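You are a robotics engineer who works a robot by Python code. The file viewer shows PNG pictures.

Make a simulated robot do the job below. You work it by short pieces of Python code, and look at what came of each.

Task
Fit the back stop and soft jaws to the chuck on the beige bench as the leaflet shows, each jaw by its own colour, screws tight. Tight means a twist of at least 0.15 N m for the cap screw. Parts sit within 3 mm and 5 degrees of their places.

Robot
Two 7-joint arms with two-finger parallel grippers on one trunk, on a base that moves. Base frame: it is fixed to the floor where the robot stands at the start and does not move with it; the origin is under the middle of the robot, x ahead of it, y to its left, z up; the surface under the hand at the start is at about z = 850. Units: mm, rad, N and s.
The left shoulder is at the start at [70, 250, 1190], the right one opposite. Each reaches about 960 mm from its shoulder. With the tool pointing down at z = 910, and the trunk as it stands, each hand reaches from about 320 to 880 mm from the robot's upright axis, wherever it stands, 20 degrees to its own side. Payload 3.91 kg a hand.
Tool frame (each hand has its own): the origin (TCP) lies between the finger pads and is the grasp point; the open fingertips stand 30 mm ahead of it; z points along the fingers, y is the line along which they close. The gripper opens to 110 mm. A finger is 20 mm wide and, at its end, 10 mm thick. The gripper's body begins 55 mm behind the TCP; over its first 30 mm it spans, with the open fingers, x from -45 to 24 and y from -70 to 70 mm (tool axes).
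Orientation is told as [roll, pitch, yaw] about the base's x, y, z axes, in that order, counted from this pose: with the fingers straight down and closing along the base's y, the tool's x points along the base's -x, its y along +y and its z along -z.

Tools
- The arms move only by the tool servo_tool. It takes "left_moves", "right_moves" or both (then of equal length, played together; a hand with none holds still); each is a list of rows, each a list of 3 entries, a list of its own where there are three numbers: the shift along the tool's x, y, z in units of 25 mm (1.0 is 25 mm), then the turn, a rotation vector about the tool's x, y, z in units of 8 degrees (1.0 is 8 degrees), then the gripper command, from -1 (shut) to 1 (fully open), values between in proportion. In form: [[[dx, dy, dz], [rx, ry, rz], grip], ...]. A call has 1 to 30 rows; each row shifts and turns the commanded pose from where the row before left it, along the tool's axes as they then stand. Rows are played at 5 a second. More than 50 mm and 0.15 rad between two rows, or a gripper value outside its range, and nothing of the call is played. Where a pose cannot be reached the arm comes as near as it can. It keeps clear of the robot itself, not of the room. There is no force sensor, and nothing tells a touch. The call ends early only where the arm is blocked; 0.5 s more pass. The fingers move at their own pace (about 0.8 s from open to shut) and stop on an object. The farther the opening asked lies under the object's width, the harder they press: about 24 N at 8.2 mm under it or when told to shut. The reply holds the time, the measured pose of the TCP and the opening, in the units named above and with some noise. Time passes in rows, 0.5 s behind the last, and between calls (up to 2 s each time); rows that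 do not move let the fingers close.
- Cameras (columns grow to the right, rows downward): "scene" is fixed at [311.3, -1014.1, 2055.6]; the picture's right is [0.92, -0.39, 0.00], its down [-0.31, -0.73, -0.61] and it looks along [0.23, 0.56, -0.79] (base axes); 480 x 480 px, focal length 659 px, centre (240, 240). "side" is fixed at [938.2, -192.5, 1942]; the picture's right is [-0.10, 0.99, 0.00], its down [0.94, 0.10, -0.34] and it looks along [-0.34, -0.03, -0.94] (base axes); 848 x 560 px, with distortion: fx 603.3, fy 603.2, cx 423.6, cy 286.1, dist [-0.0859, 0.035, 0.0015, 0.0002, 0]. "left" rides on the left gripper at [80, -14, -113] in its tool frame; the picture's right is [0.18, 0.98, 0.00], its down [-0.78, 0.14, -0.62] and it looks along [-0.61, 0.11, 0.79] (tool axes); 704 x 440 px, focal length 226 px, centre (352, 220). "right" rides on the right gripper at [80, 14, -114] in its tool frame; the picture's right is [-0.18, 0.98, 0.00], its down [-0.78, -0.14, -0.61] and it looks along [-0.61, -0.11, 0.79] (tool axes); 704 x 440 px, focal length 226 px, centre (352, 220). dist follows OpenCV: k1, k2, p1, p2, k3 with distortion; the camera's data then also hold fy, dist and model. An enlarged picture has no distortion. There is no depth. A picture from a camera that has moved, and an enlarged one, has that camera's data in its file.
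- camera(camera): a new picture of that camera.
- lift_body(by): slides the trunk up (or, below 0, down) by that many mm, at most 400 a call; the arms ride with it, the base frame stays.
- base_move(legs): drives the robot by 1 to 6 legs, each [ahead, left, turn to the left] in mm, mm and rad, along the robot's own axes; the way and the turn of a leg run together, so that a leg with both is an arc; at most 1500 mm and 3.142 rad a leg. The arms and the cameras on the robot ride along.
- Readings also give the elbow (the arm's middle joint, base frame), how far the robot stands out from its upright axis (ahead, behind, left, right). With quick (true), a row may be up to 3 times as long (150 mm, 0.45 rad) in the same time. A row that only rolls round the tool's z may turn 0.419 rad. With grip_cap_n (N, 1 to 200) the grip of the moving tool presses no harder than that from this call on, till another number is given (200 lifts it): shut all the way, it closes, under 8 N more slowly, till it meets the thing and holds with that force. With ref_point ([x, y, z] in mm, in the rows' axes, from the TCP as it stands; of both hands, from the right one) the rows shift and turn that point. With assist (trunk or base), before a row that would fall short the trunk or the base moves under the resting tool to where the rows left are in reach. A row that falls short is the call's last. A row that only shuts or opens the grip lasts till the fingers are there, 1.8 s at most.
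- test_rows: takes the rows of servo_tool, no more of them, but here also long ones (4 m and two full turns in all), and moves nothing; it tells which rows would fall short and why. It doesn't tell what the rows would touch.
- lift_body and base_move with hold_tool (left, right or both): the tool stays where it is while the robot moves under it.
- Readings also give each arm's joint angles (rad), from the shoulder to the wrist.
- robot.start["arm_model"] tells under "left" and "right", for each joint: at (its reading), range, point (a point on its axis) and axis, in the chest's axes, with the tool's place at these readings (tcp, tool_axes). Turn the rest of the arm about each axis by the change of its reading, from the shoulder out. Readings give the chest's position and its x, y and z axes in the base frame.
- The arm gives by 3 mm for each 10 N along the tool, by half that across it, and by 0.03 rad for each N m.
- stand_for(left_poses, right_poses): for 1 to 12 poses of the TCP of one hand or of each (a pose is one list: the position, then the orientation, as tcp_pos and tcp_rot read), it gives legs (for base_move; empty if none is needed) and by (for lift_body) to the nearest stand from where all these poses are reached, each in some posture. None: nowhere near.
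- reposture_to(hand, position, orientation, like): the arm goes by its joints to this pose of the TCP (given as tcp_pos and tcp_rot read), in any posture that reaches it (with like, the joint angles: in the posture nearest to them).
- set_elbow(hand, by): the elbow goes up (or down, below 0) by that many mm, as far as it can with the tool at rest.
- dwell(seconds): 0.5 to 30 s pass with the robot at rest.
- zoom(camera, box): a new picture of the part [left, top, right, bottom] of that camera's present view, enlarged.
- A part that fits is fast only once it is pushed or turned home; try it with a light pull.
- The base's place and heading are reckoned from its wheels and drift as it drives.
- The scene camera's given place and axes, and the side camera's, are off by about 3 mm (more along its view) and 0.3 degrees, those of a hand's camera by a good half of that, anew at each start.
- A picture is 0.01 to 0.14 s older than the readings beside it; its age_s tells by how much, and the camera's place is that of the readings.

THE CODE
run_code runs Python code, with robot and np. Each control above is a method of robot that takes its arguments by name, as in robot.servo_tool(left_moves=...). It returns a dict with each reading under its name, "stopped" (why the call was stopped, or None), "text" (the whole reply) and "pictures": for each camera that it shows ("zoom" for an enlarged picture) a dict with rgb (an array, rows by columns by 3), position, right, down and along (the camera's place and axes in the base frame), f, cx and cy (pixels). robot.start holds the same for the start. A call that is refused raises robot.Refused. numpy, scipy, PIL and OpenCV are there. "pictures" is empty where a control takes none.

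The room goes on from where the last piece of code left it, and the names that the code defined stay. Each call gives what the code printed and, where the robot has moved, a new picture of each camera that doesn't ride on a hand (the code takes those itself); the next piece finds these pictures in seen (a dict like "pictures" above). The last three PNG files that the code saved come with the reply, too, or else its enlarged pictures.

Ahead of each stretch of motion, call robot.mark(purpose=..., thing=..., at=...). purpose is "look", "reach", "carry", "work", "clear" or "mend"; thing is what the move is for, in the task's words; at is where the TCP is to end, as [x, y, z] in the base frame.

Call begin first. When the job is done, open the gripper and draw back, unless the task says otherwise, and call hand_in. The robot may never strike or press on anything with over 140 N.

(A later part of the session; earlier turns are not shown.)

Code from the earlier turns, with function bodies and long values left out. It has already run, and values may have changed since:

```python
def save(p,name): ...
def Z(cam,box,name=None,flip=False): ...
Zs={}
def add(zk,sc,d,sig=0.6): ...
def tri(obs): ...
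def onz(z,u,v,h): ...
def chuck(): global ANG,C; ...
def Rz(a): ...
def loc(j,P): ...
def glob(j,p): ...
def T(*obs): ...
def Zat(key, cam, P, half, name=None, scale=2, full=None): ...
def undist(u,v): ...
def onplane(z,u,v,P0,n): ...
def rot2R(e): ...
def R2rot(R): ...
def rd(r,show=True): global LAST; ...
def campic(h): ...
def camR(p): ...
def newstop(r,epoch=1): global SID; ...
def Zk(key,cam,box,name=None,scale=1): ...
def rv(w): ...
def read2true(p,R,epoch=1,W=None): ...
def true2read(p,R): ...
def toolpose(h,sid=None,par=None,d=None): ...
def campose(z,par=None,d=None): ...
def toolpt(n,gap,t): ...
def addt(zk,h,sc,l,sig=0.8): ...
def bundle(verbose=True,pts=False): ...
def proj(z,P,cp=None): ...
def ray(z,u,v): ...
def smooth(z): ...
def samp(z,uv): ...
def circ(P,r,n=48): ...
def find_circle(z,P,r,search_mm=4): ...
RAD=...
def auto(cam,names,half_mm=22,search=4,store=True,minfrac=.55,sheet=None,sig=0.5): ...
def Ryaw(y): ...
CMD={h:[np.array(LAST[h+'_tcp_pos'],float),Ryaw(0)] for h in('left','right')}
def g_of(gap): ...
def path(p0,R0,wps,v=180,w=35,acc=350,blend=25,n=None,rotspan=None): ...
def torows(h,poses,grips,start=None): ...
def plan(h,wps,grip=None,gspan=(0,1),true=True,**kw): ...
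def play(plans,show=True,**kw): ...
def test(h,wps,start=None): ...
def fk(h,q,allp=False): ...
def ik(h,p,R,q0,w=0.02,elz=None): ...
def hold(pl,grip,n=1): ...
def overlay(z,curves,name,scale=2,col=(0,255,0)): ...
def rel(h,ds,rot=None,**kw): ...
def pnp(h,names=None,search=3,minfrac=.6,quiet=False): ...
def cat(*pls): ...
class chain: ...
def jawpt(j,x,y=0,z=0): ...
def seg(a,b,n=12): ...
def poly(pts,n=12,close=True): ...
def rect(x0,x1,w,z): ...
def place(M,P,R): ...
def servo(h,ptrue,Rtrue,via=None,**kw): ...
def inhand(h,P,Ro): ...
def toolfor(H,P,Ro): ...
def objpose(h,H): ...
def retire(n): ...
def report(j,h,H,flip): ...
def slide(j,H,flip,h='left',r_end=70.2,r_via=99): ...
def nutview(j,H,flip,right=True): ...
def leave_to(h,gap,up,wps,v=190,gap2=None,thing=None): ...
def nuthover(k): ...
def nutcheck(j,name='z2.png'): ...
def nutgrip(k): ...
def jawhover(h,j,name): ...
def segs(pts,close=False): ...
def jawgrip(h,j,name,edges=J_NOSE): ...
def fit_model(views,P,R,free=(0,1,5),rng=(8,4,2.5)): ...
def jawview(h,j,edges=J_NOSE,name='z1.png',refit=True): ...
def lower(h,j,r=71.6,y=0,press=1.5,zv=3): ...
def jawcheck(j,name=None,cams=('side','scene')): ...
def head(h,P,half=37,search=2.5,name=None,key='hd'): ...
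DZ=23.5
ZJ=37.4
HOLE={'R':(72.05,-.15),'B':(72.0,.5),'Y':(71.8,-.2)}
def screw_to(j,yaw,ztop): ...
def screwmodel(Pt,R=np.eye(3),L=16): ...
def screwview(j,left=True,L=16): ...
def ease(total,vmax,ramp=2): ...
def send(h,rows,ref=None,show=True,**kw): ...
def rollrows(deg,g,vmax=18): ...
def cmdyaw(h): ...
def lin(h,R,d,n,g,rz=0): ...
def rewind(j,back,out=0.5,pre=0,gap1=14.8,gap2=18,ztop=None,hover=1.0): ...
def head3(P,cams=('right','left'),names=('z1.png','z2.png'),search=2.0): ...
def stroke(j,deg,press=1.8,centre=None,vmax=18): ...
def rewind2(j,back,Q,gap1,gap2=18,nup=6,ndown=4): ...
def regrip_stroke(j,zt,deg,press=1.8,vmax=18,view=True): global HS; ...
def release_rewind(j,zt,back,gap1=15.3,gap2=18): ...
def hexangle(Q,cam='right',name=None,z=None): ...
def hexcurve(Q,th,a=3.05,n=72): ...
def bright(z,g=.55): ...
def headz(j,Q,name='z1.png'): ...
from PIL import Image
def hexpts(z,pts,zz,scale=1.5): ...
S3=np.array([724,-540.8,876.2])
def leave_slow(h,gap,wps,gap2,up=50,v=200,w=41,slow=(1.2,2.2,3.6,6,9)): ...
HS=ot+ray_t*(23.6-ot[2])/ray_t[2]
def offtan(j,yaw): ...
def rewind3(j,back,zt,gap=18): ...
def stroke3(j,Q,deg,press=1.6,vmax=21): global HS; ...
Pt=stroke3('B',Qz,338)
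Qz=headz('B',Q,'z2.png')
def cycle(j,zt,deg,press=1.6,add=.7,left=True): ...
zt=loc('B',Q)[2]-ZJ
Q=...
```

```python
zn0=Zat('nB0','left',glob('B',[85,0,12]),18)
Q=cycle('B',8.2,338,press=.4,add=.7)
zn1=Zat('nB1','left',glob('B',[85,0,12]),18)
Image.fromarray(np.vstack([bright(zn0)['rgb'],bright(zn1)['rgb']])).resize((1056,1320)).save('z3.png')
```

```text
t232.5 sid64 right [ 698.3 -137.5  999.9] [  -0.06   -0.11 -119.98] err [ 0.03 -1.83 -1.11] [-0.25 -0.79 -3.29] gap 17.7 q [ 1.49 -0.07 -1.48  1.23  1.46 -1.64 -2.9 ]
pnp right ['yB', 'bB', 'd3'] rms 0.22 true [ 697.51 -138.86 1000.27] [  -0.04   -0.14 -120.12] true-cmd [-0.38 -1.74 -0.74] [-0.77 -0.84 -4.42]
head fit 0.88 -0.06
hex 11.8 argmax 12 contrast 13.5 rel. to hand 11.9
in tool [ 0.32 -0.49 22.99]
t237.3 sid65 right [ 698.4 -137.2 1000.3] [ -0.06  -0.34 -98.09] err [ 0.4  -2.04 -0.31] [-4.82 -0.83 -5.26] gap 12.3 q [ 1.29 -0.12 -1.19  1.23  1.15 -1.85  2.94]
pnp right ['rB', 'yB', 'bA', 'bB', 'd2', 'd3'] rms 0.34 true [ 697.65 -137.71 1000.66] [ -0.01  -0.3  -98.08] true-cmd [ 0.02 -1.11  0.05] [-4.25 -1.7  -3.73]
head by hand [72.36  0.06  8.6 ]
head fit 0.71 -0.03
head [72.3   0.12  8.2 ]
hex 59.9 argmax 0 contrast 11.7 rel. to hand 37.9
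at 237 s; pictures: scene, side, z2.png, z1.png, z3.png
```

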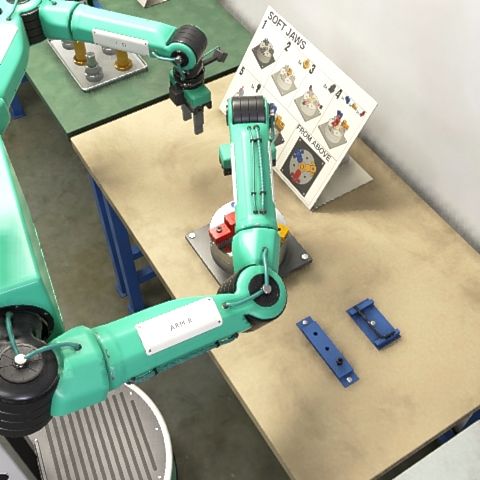

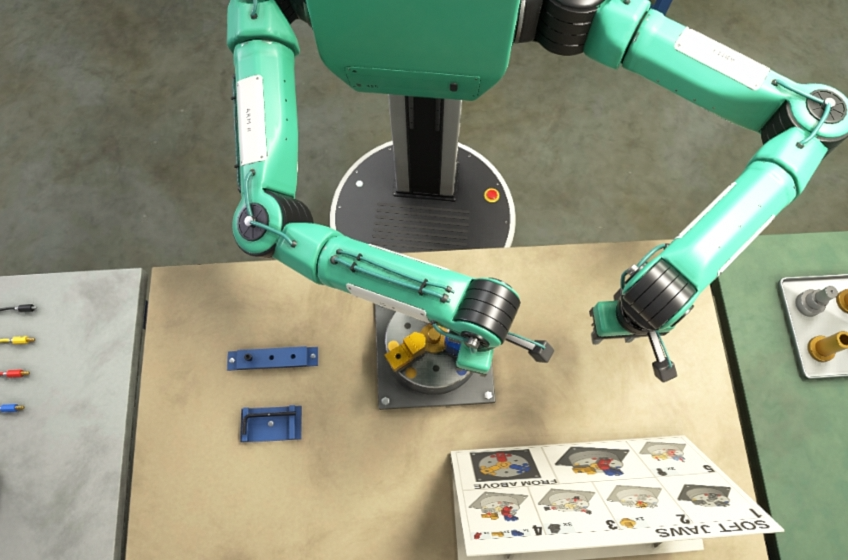

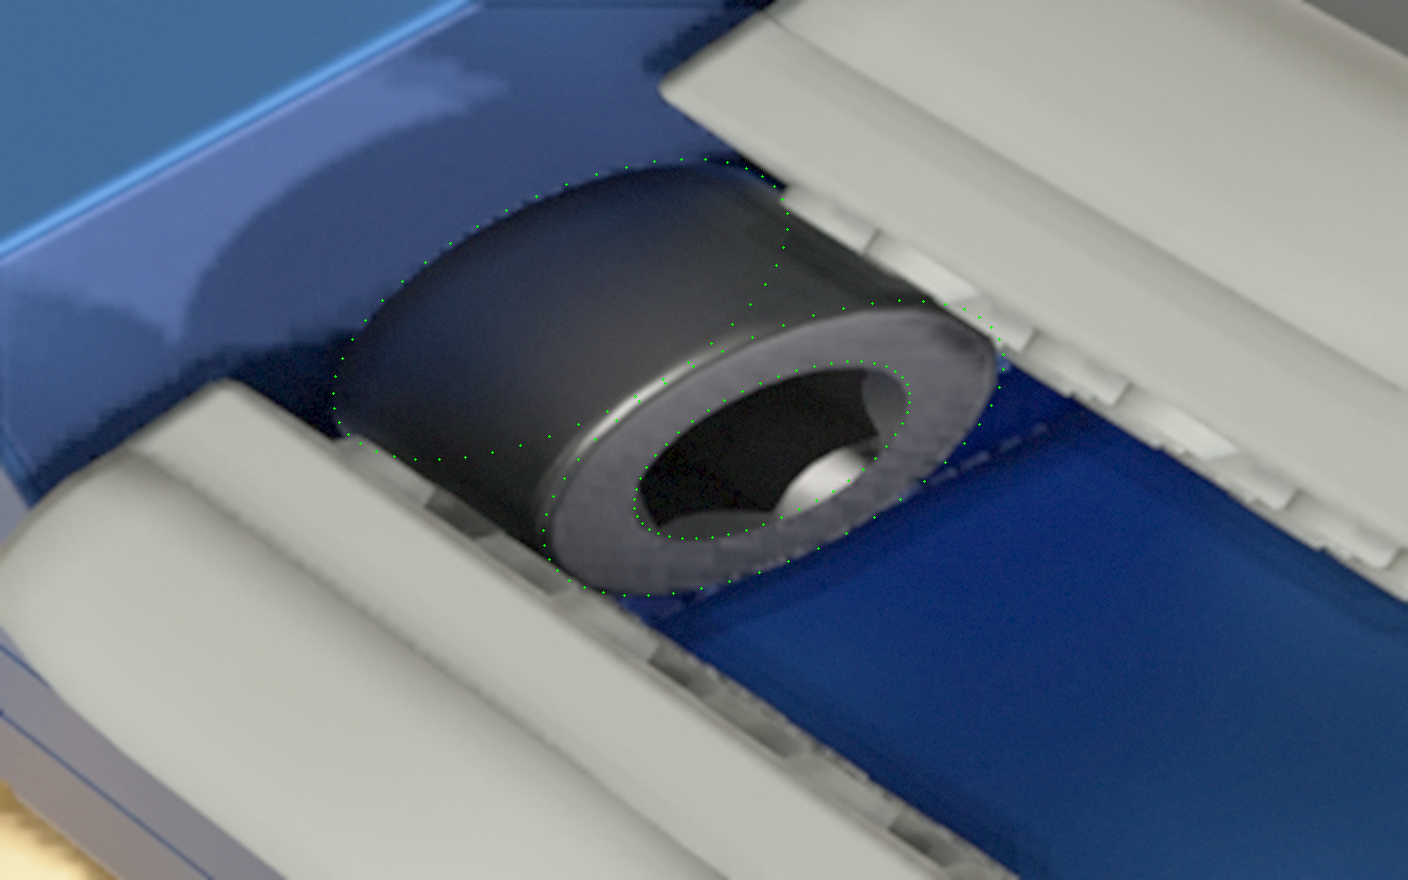

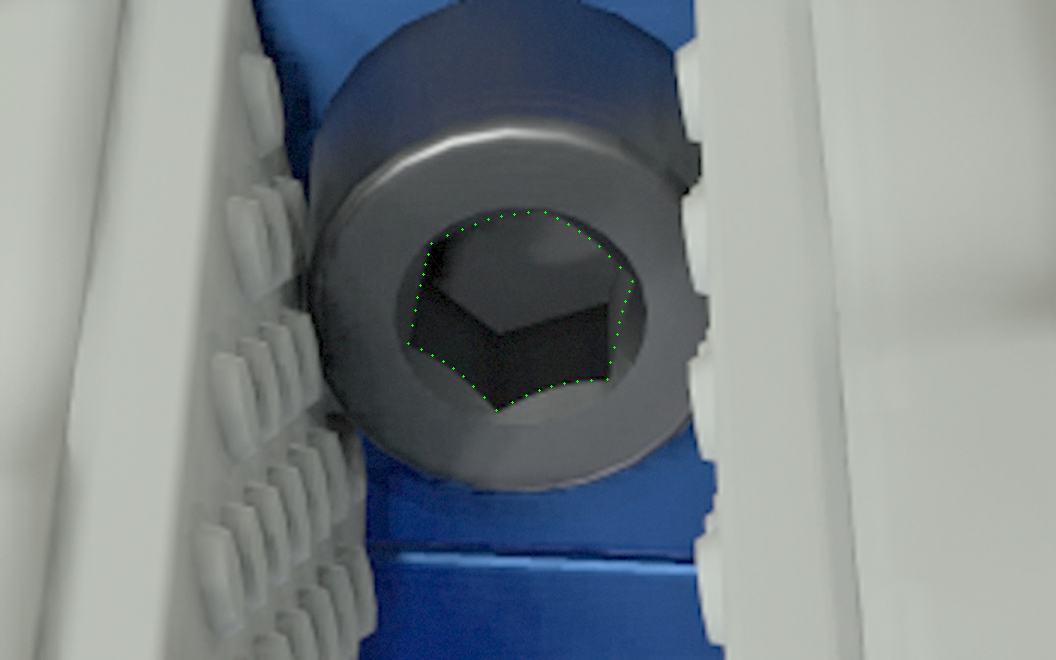

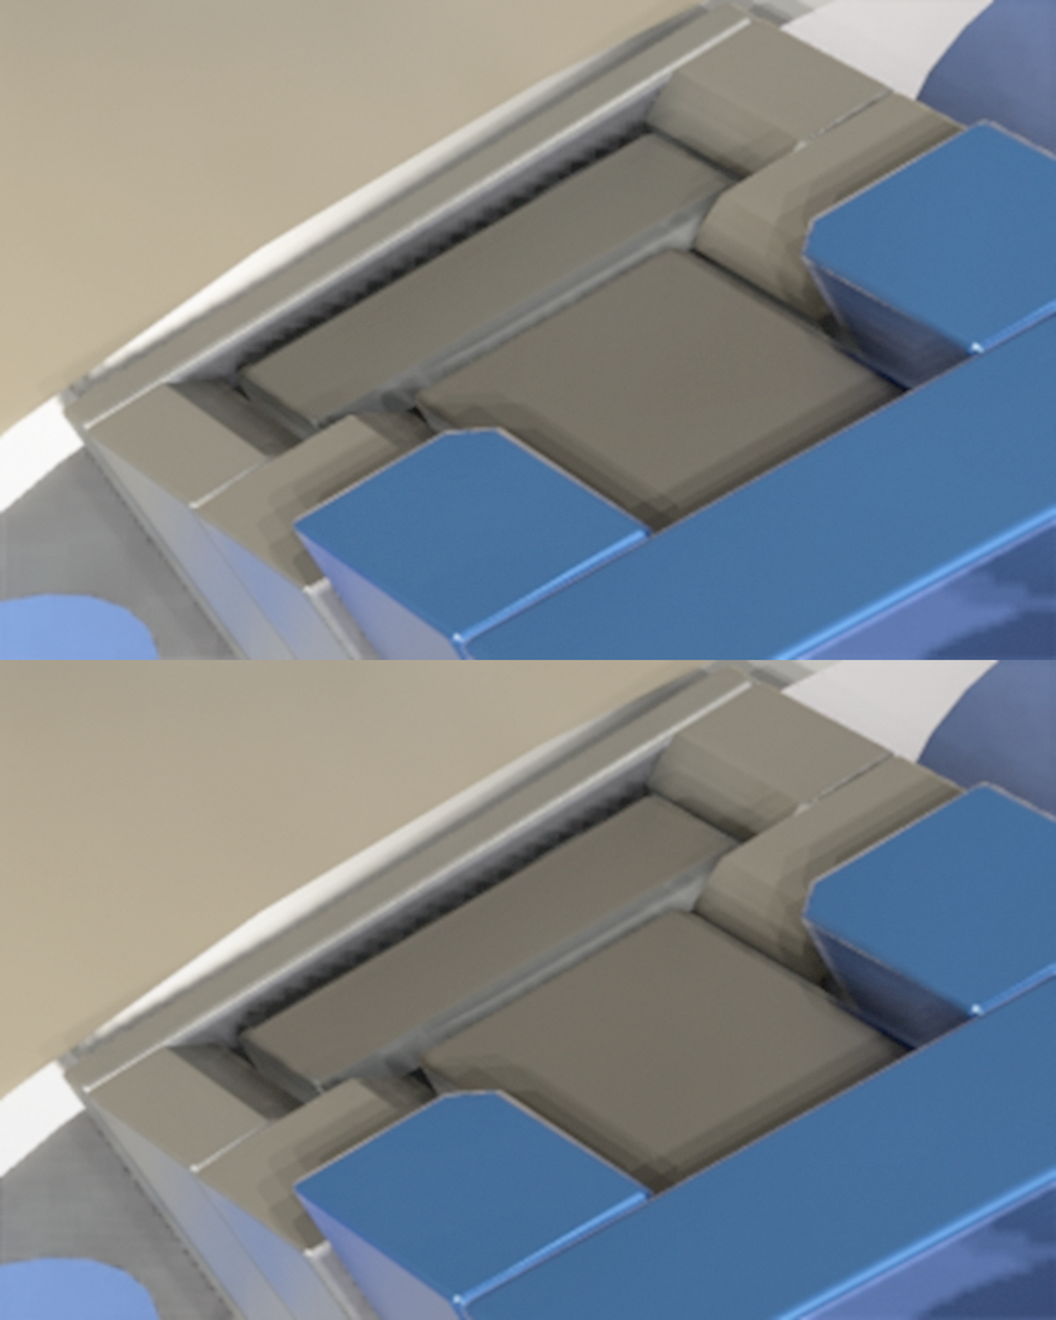

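```python
HEX={'R':33.4,'B':59.9}; HEADP={'R':glob('R',[72.1,-.1,ZJ+8.15]),'B':Q.copy()}
robot.mark(purpose='reach',thing='third cap screw',at=(S3+[0,0,42]).tolist())
pl=leave_slow('right',18,[(np.array([712,-400,1050.]),Ryaw(5)),(S3+[0.4,0,90],Ryaw(72)),(S3+[0.4,0,42],Ryaw(79))],26,slow=(3,8),up=52)
print(len(pl[0]))
r=play({'right':pl})
pnp('right',['v1','v2','v3','s3'],minfrac=.5)
Q=head('right',S3,name='z1.png'); print(Q)
z=Zat('key_r2','right',np.array([828,-485,866.]),70,'z3.png')
Zat('bs66','side',glob('B',[72,0,ZJ+8]),14,'z2.png');
```

```text
28
t244.1 sid66 right [ 722.3 -540.9  920.3] [ 0.23  0.11 78.84] err [-3.   -1.58  2.1 ] [-1.2   4.31 -4.09] gap 26.5 q [ 1.28  0.79 -1.4   1.66  1.37 -1.55 -0.52]
pnp right ['v2', 's3'] rms 0.16 true [ 721.78 -541.68  919.99] [ 0.24  0.1  78.75] true-cmd [-2.62 -0.88  1.79] [-0.87  4.47 -4.39]
head fit 0.81 -0.05
[ 724.34 -540.81  876.2 ]
at 244 s; pictures: scene, side, z1.png, z3.png, z2.png
```

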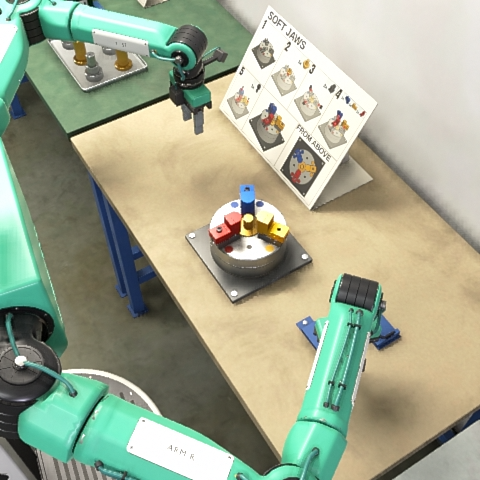

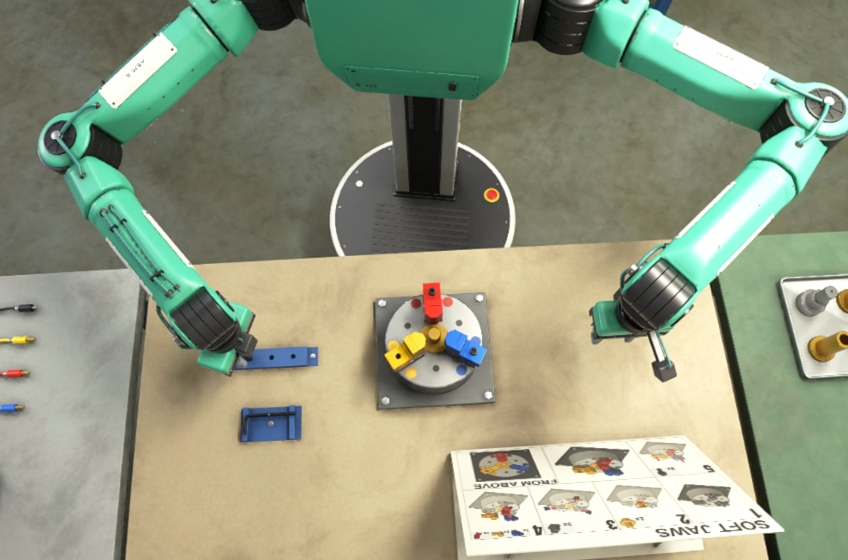

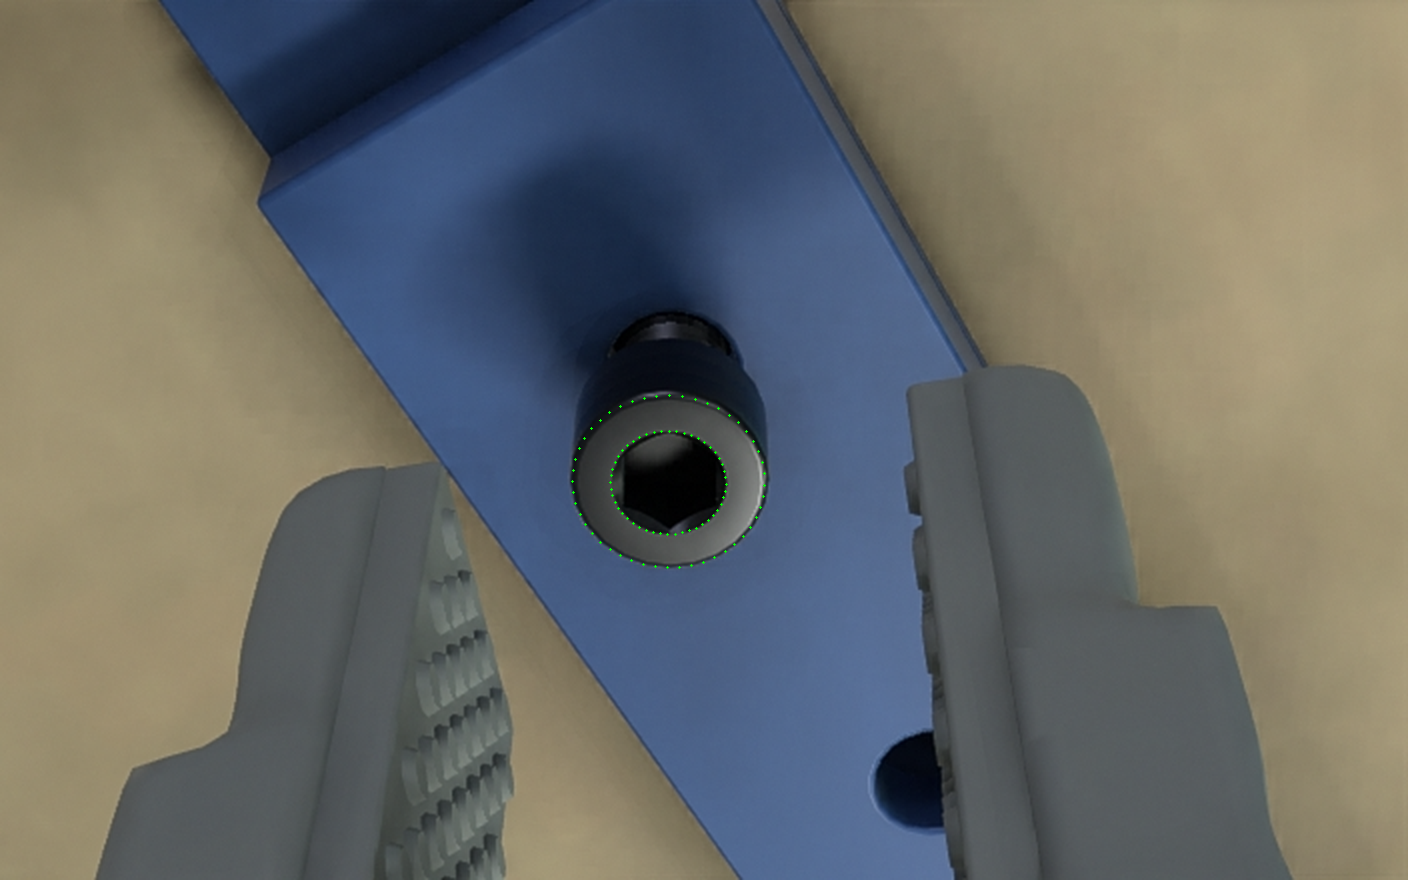

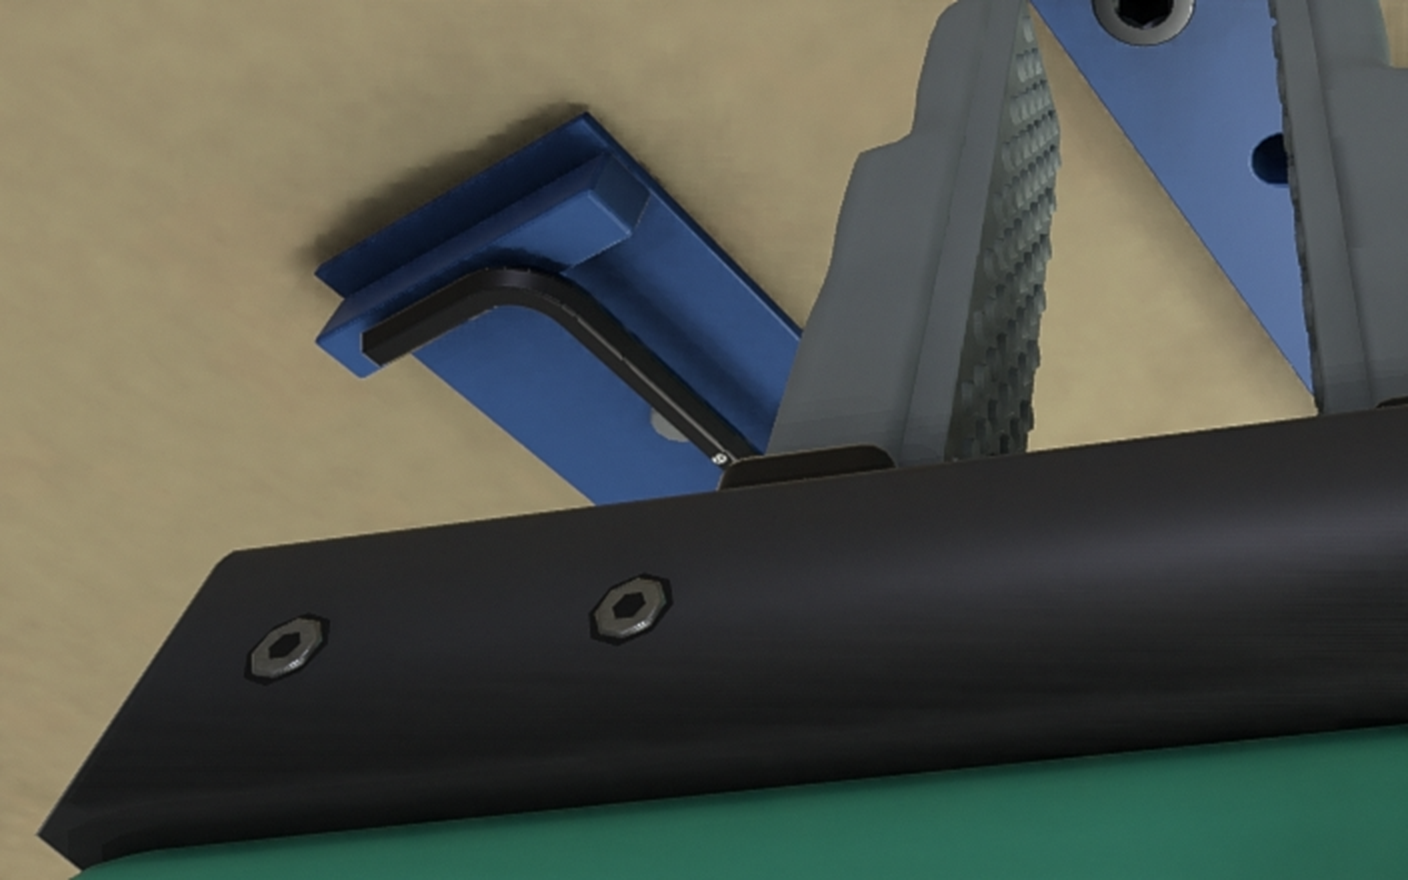

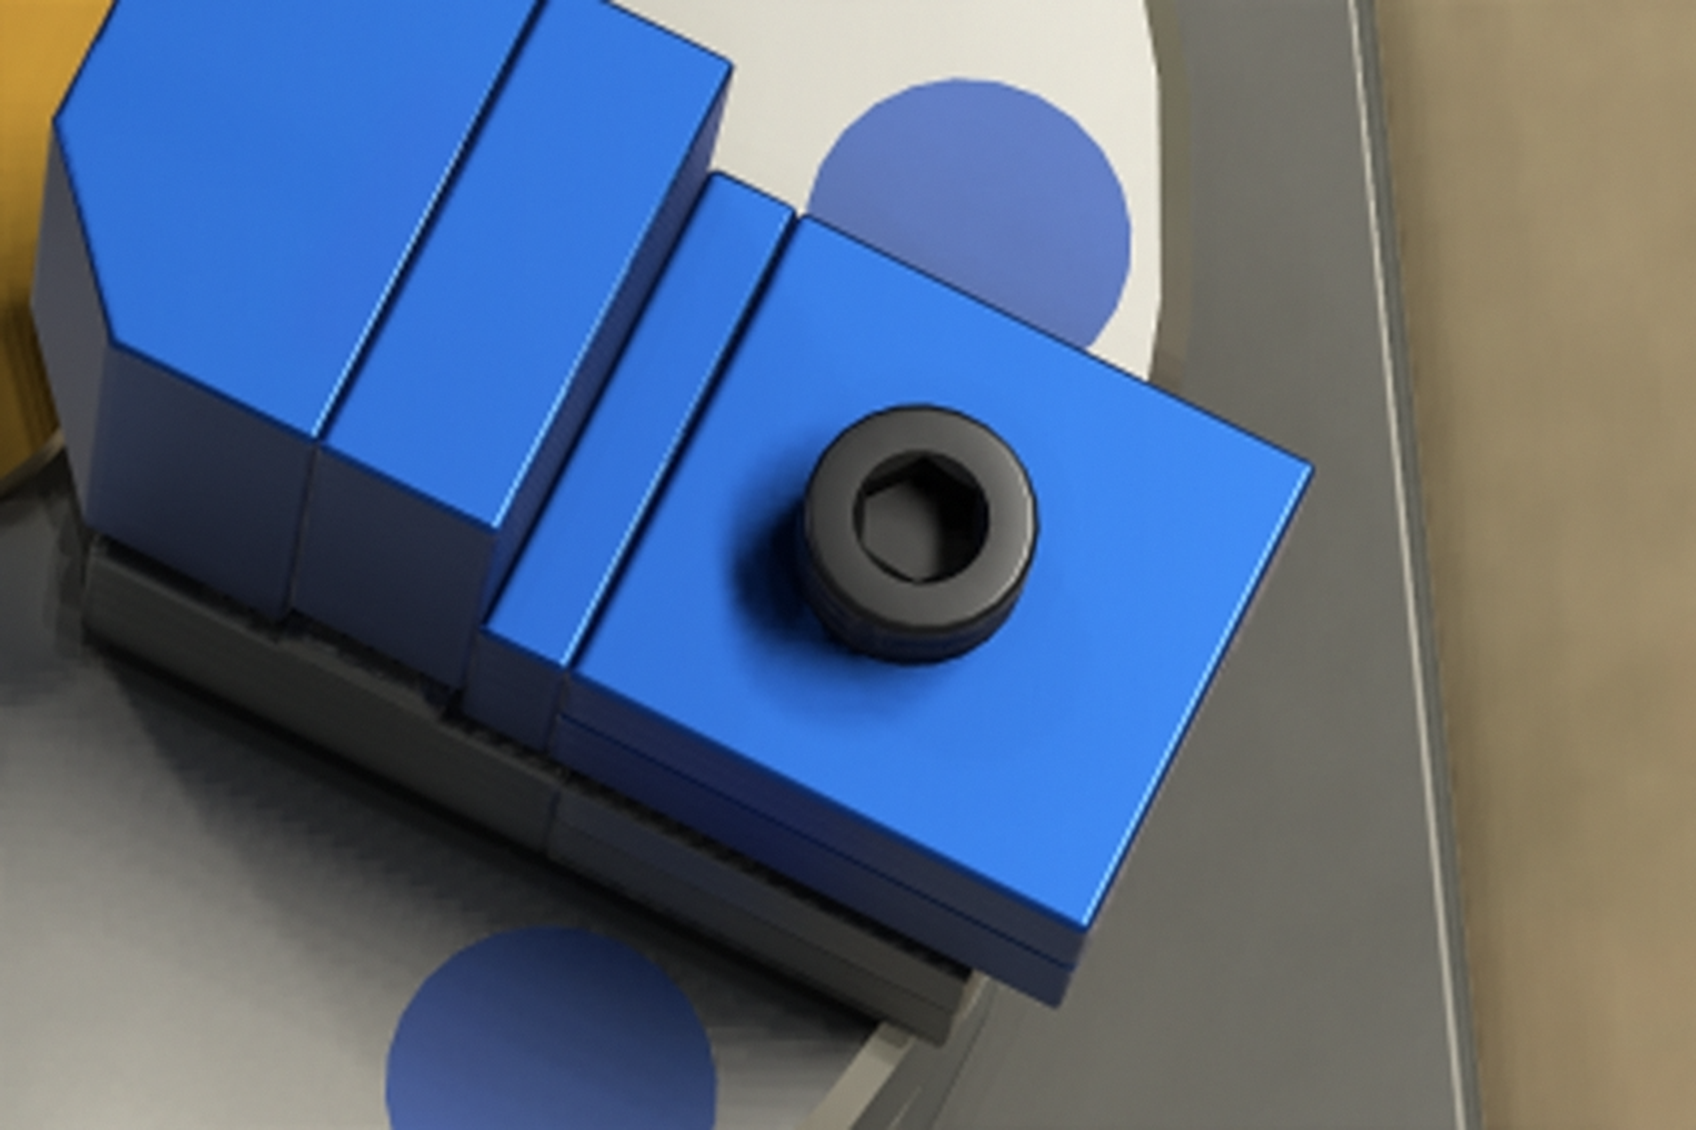

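```python
robot.mark(purpose='reach',thing='third cap screw',at=(Q+[0,0,DZ]).tolist())
r=play({'right':hold(servo('right',Q+[0,0,DZ+.4],Ryaw(79),via=[Q+[0,0,DZ+10]],v=80),-1)})
RAD.pop('s3',None)
p,R=pnp('right',['v1','v2','v3'],minfrac=.5)
Q2=head('right',S3,name='z1.png'); HS=R.T@(Q2-p); print(Q2,HS)
pb,Rb=screw_to('Y',220,28.5)
test('right',[(p+[0,0,50],R),(np.array([720,-380,1050.]),Ryaw(160)),(pb+[0,0,30],Rb),(pb,Rb)])
```

```text
t245.6 sid67 right [ 726.3 -538.6  899.2] [-0.17 -0.06 79.18] err [-1.56 -0.14  0.89] [-0.46  1.34 -2.48] gap 11.8 q [ 1.28  0.78 -1.44  1.64  1.36 -1.51 -0.53]
pnp right ['v2'] rms 0.03 true [ 724.52 -540.04  899.06] [-0.16 -0.06 79.1 ] true-cmd [-2.44 -0.1   0.75] [-0.43  1.46 -2.58]
head fit 0.83 -0.05
[ 724.48 -541.12  876.2 ] [ 1.09 -0.1  22.86]
every row is in reach
at 246 s; pictures: scene, side, z1.png
```

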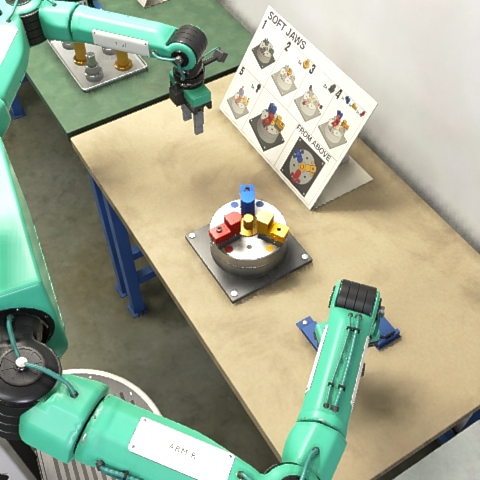

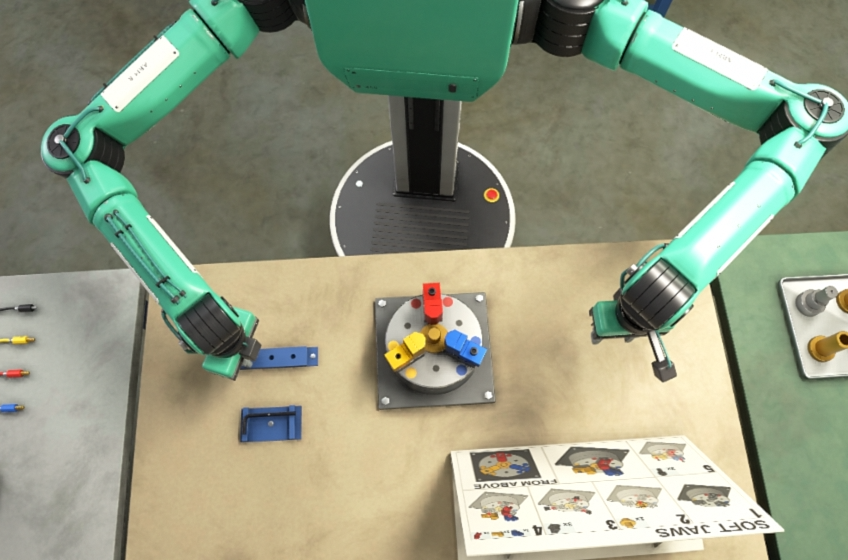

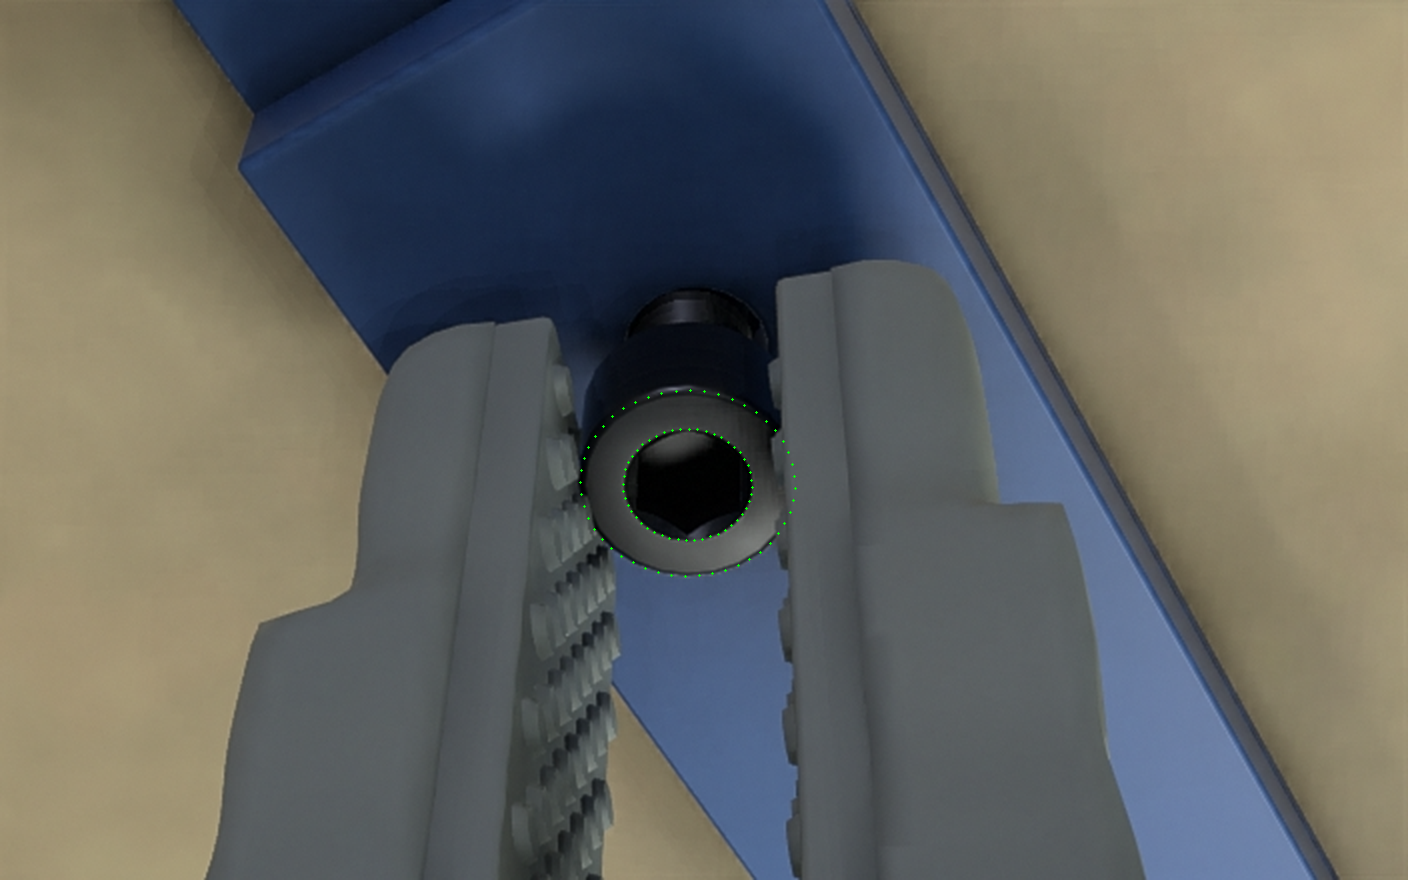

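```python
o,_=campose(Zs['hd']); ray_t=R.T@(Q2-o); ot=R.T@(o-p)
HS=ot+ray_t*(22.5-ot[2])/ray_t[2]; print(HS)
pb,Rb=screw_to('Y',219,28.5)
robot.mark(purpose='carry',thing='third cap screw to the yellow jaw',at=pb.tolist())
pc,Rc=read2true(*CMD['right'])
pl=plan('right',[(pc+[0,0,45],Rc),(np.array([722,-420,1040.]),Ryaw(135)),(np.array([718,-300,1050.]),Ryaw(202)),(pb+[0,0,22],Ryaw(217)),(pb,Rb)],v=200,w=41,acc=350,blend=20)
print(len(pl[0]))
r=play({'right':pl})
Pt=screwview('Y',L=14.5)
z=Zat('ys','side',Pt-[0,0,12],16); overlay(z,screwmodel(Pt,np.eye(3),14.5)+[circ(glob('Y',[*HOLE['Y'],ZJ]),4.8)],'z3.png',1.5)
```

```text
[ 1.3  -0.06 22.5 ]
22
t251.1 sid68 right [ 716.8 -261.6 1021.7] [   0.06   -0.06 -141.23] err [ 0.56 -0.85  1.63] [-1.41  0.15 -5.37] gap 11.8 q [ 1.51  0.22 -1.43  1.46  1.5  -1.69 -2.59]
pnp right ['rA', 'yB', 'bB', 'd3'] rms 0.37 true [ 715.58 -263.16 1020.77] [   0.11   -0.15 -141.32] true-cmd [-0.12 -0.94  0.7 ] [-3.13  0.95 -5.57]
head top in jaw frame [72.51 -0.95 29.19] axis [-0.  0.  1.]
at 251 s; pictures: scene, side, z1.png, z2.png, z3.png
```

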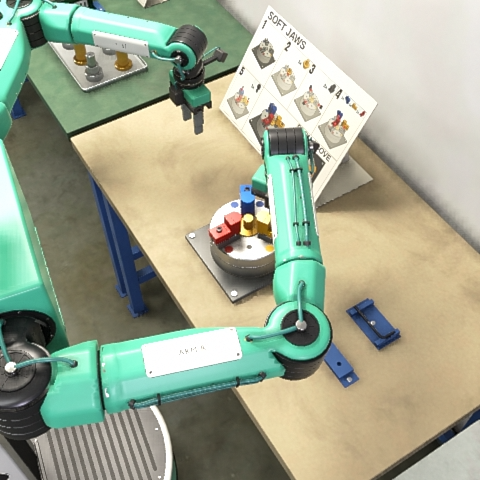

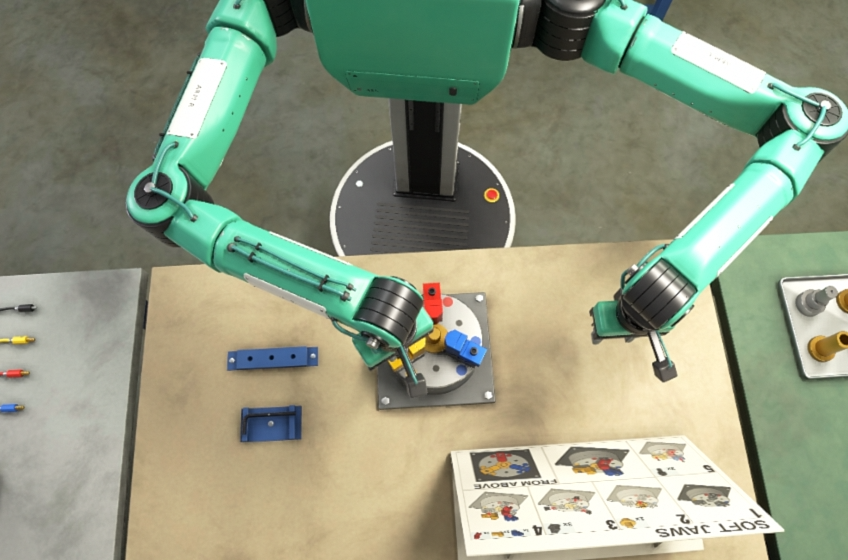

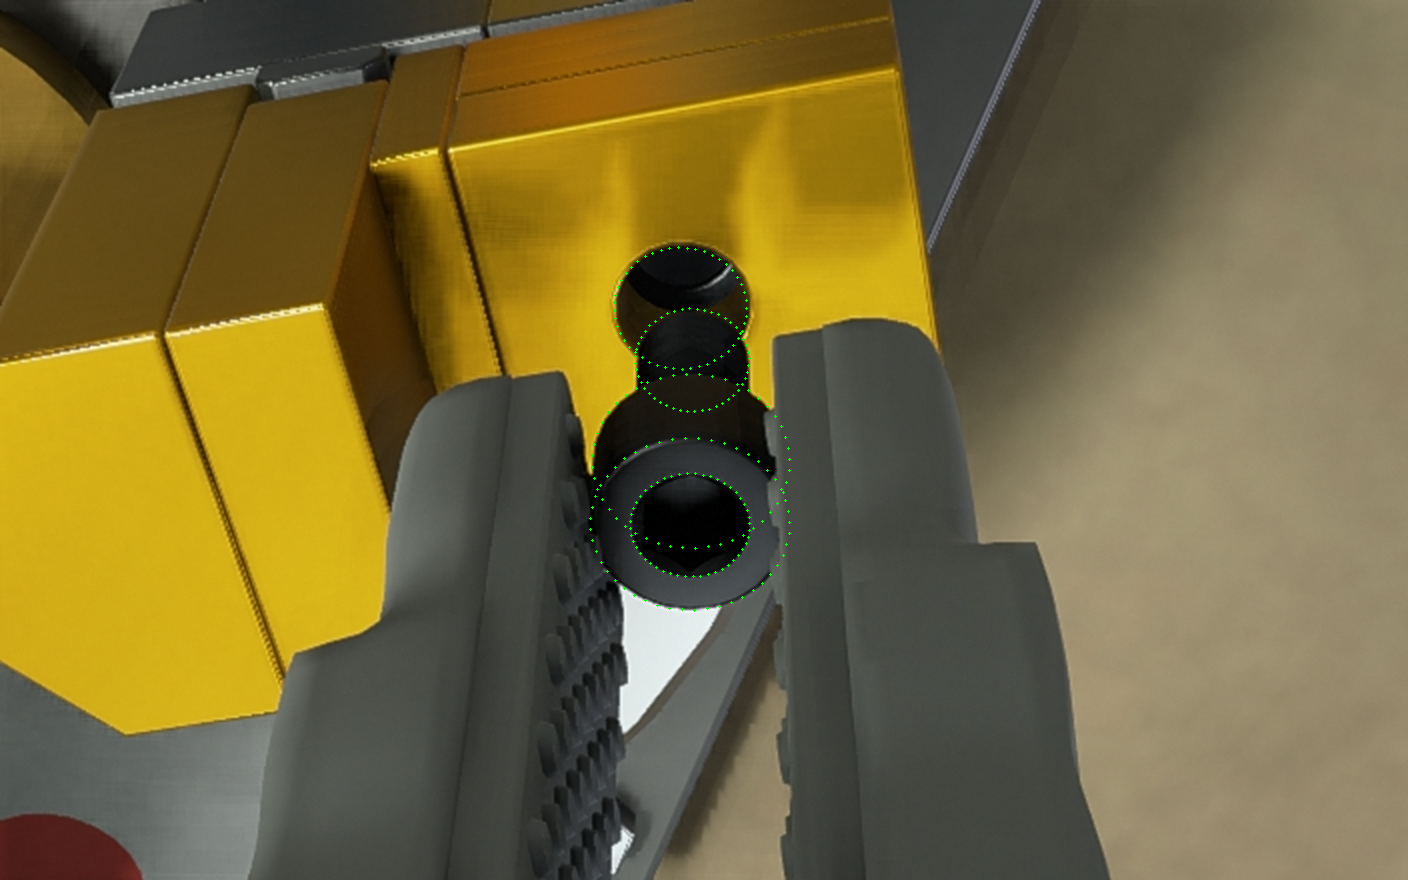

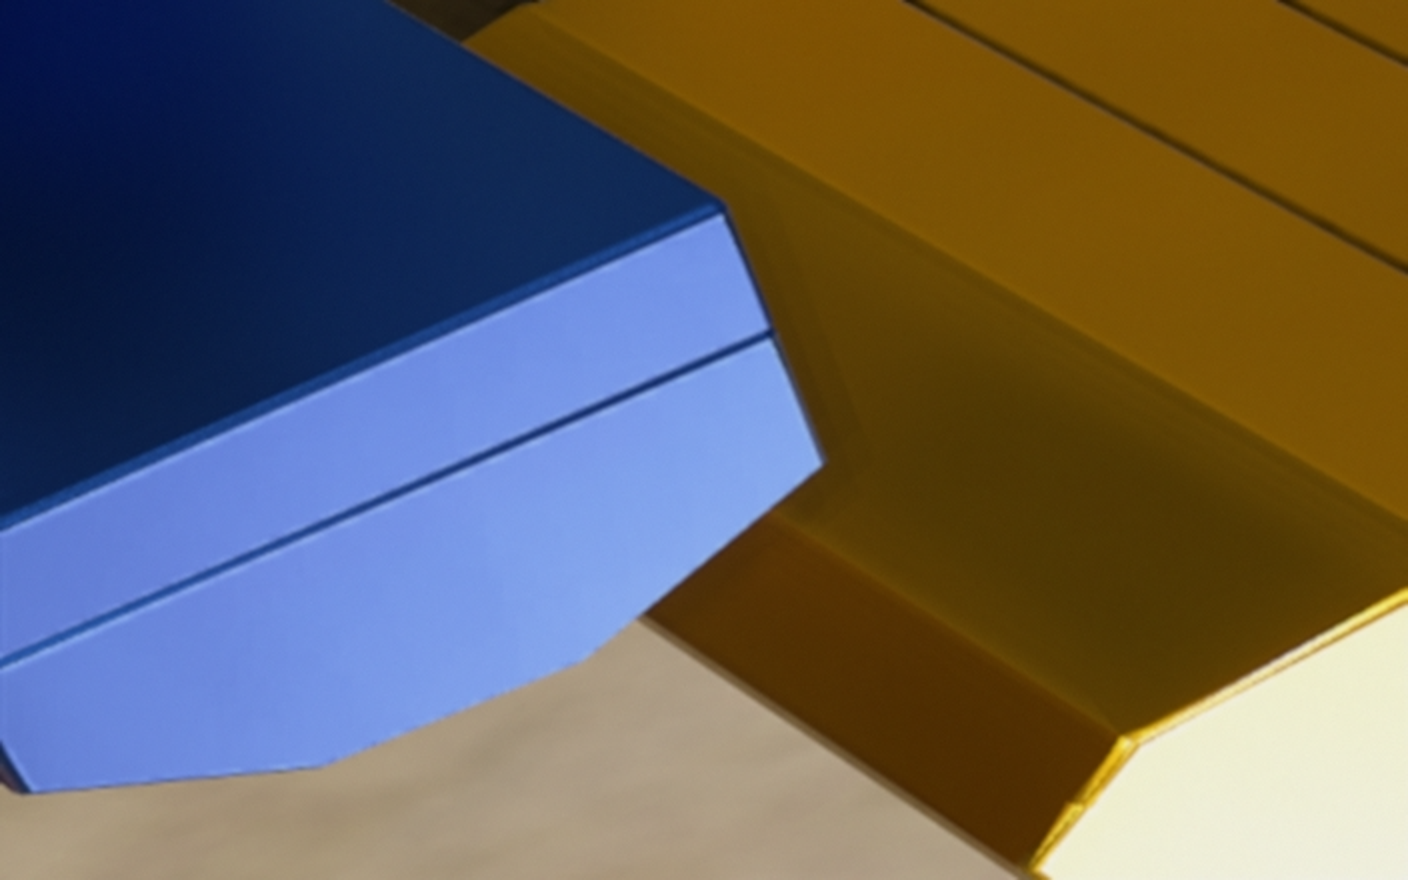

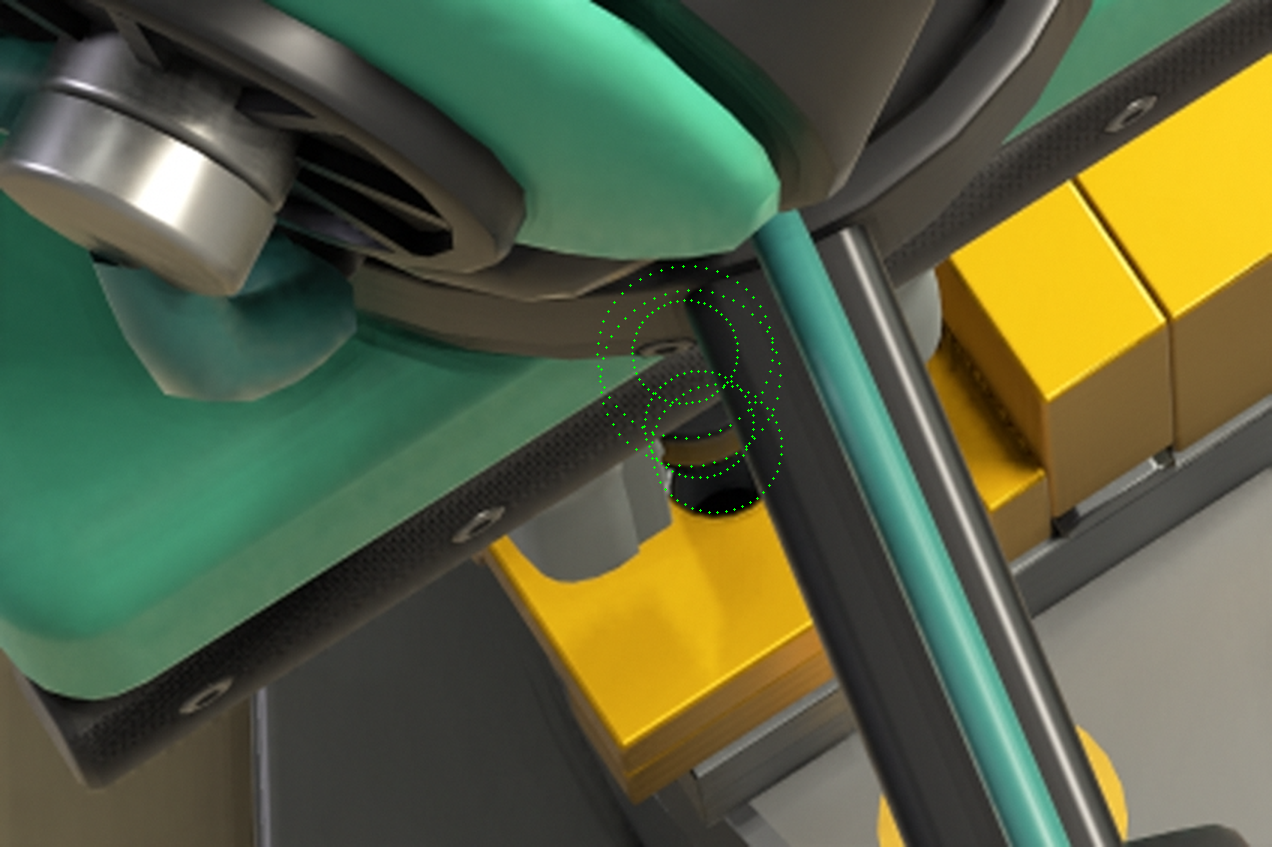

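```python
HOLE['Y']=(71.85,-0.15)
pb,Rb=screw_to('Y',219,10.5); pv,_=screw_to('Y',219,25)
robot.mark(purpose='carry',thing='third cap screw into the yellow jaw',at=pb.tolist())
r=play({'right':servo('right',pb,Rb,via=[pv],v=25,blend=2)})
Pt=screwview('Y',left=False,L=14.5); th=hexangle(Pt)
```

```text
t252.3 sid69 right [ 716.3 -260.3 1005.2] [   0.17   -0.11 -140.66] err [-0.13 -0.49  3.82] [-6.72  0.59 -0.94] gap 11.8 q [ 1.49  0.22 -1.45  1.46  1.48 -1.67 -2.59]
pnp right ['rA', 'rB', 'yB', 'bB', 'd3'] rms 0.45 true [ 715.35 -261.84 1004.29] [   0.25   -0.2  -140.82] true-cmd [-0.54 -0.56  2.91] [-8.82  0.89 -2.38]
head top in jaw frame [71.39 -0.31 12.71] axis [-0.  0.  1.]
hex 28.1 argmax 27 contrast 13.9 rel. to hand 48.9
at 252 s; pictures: scene, side, z1.png
```

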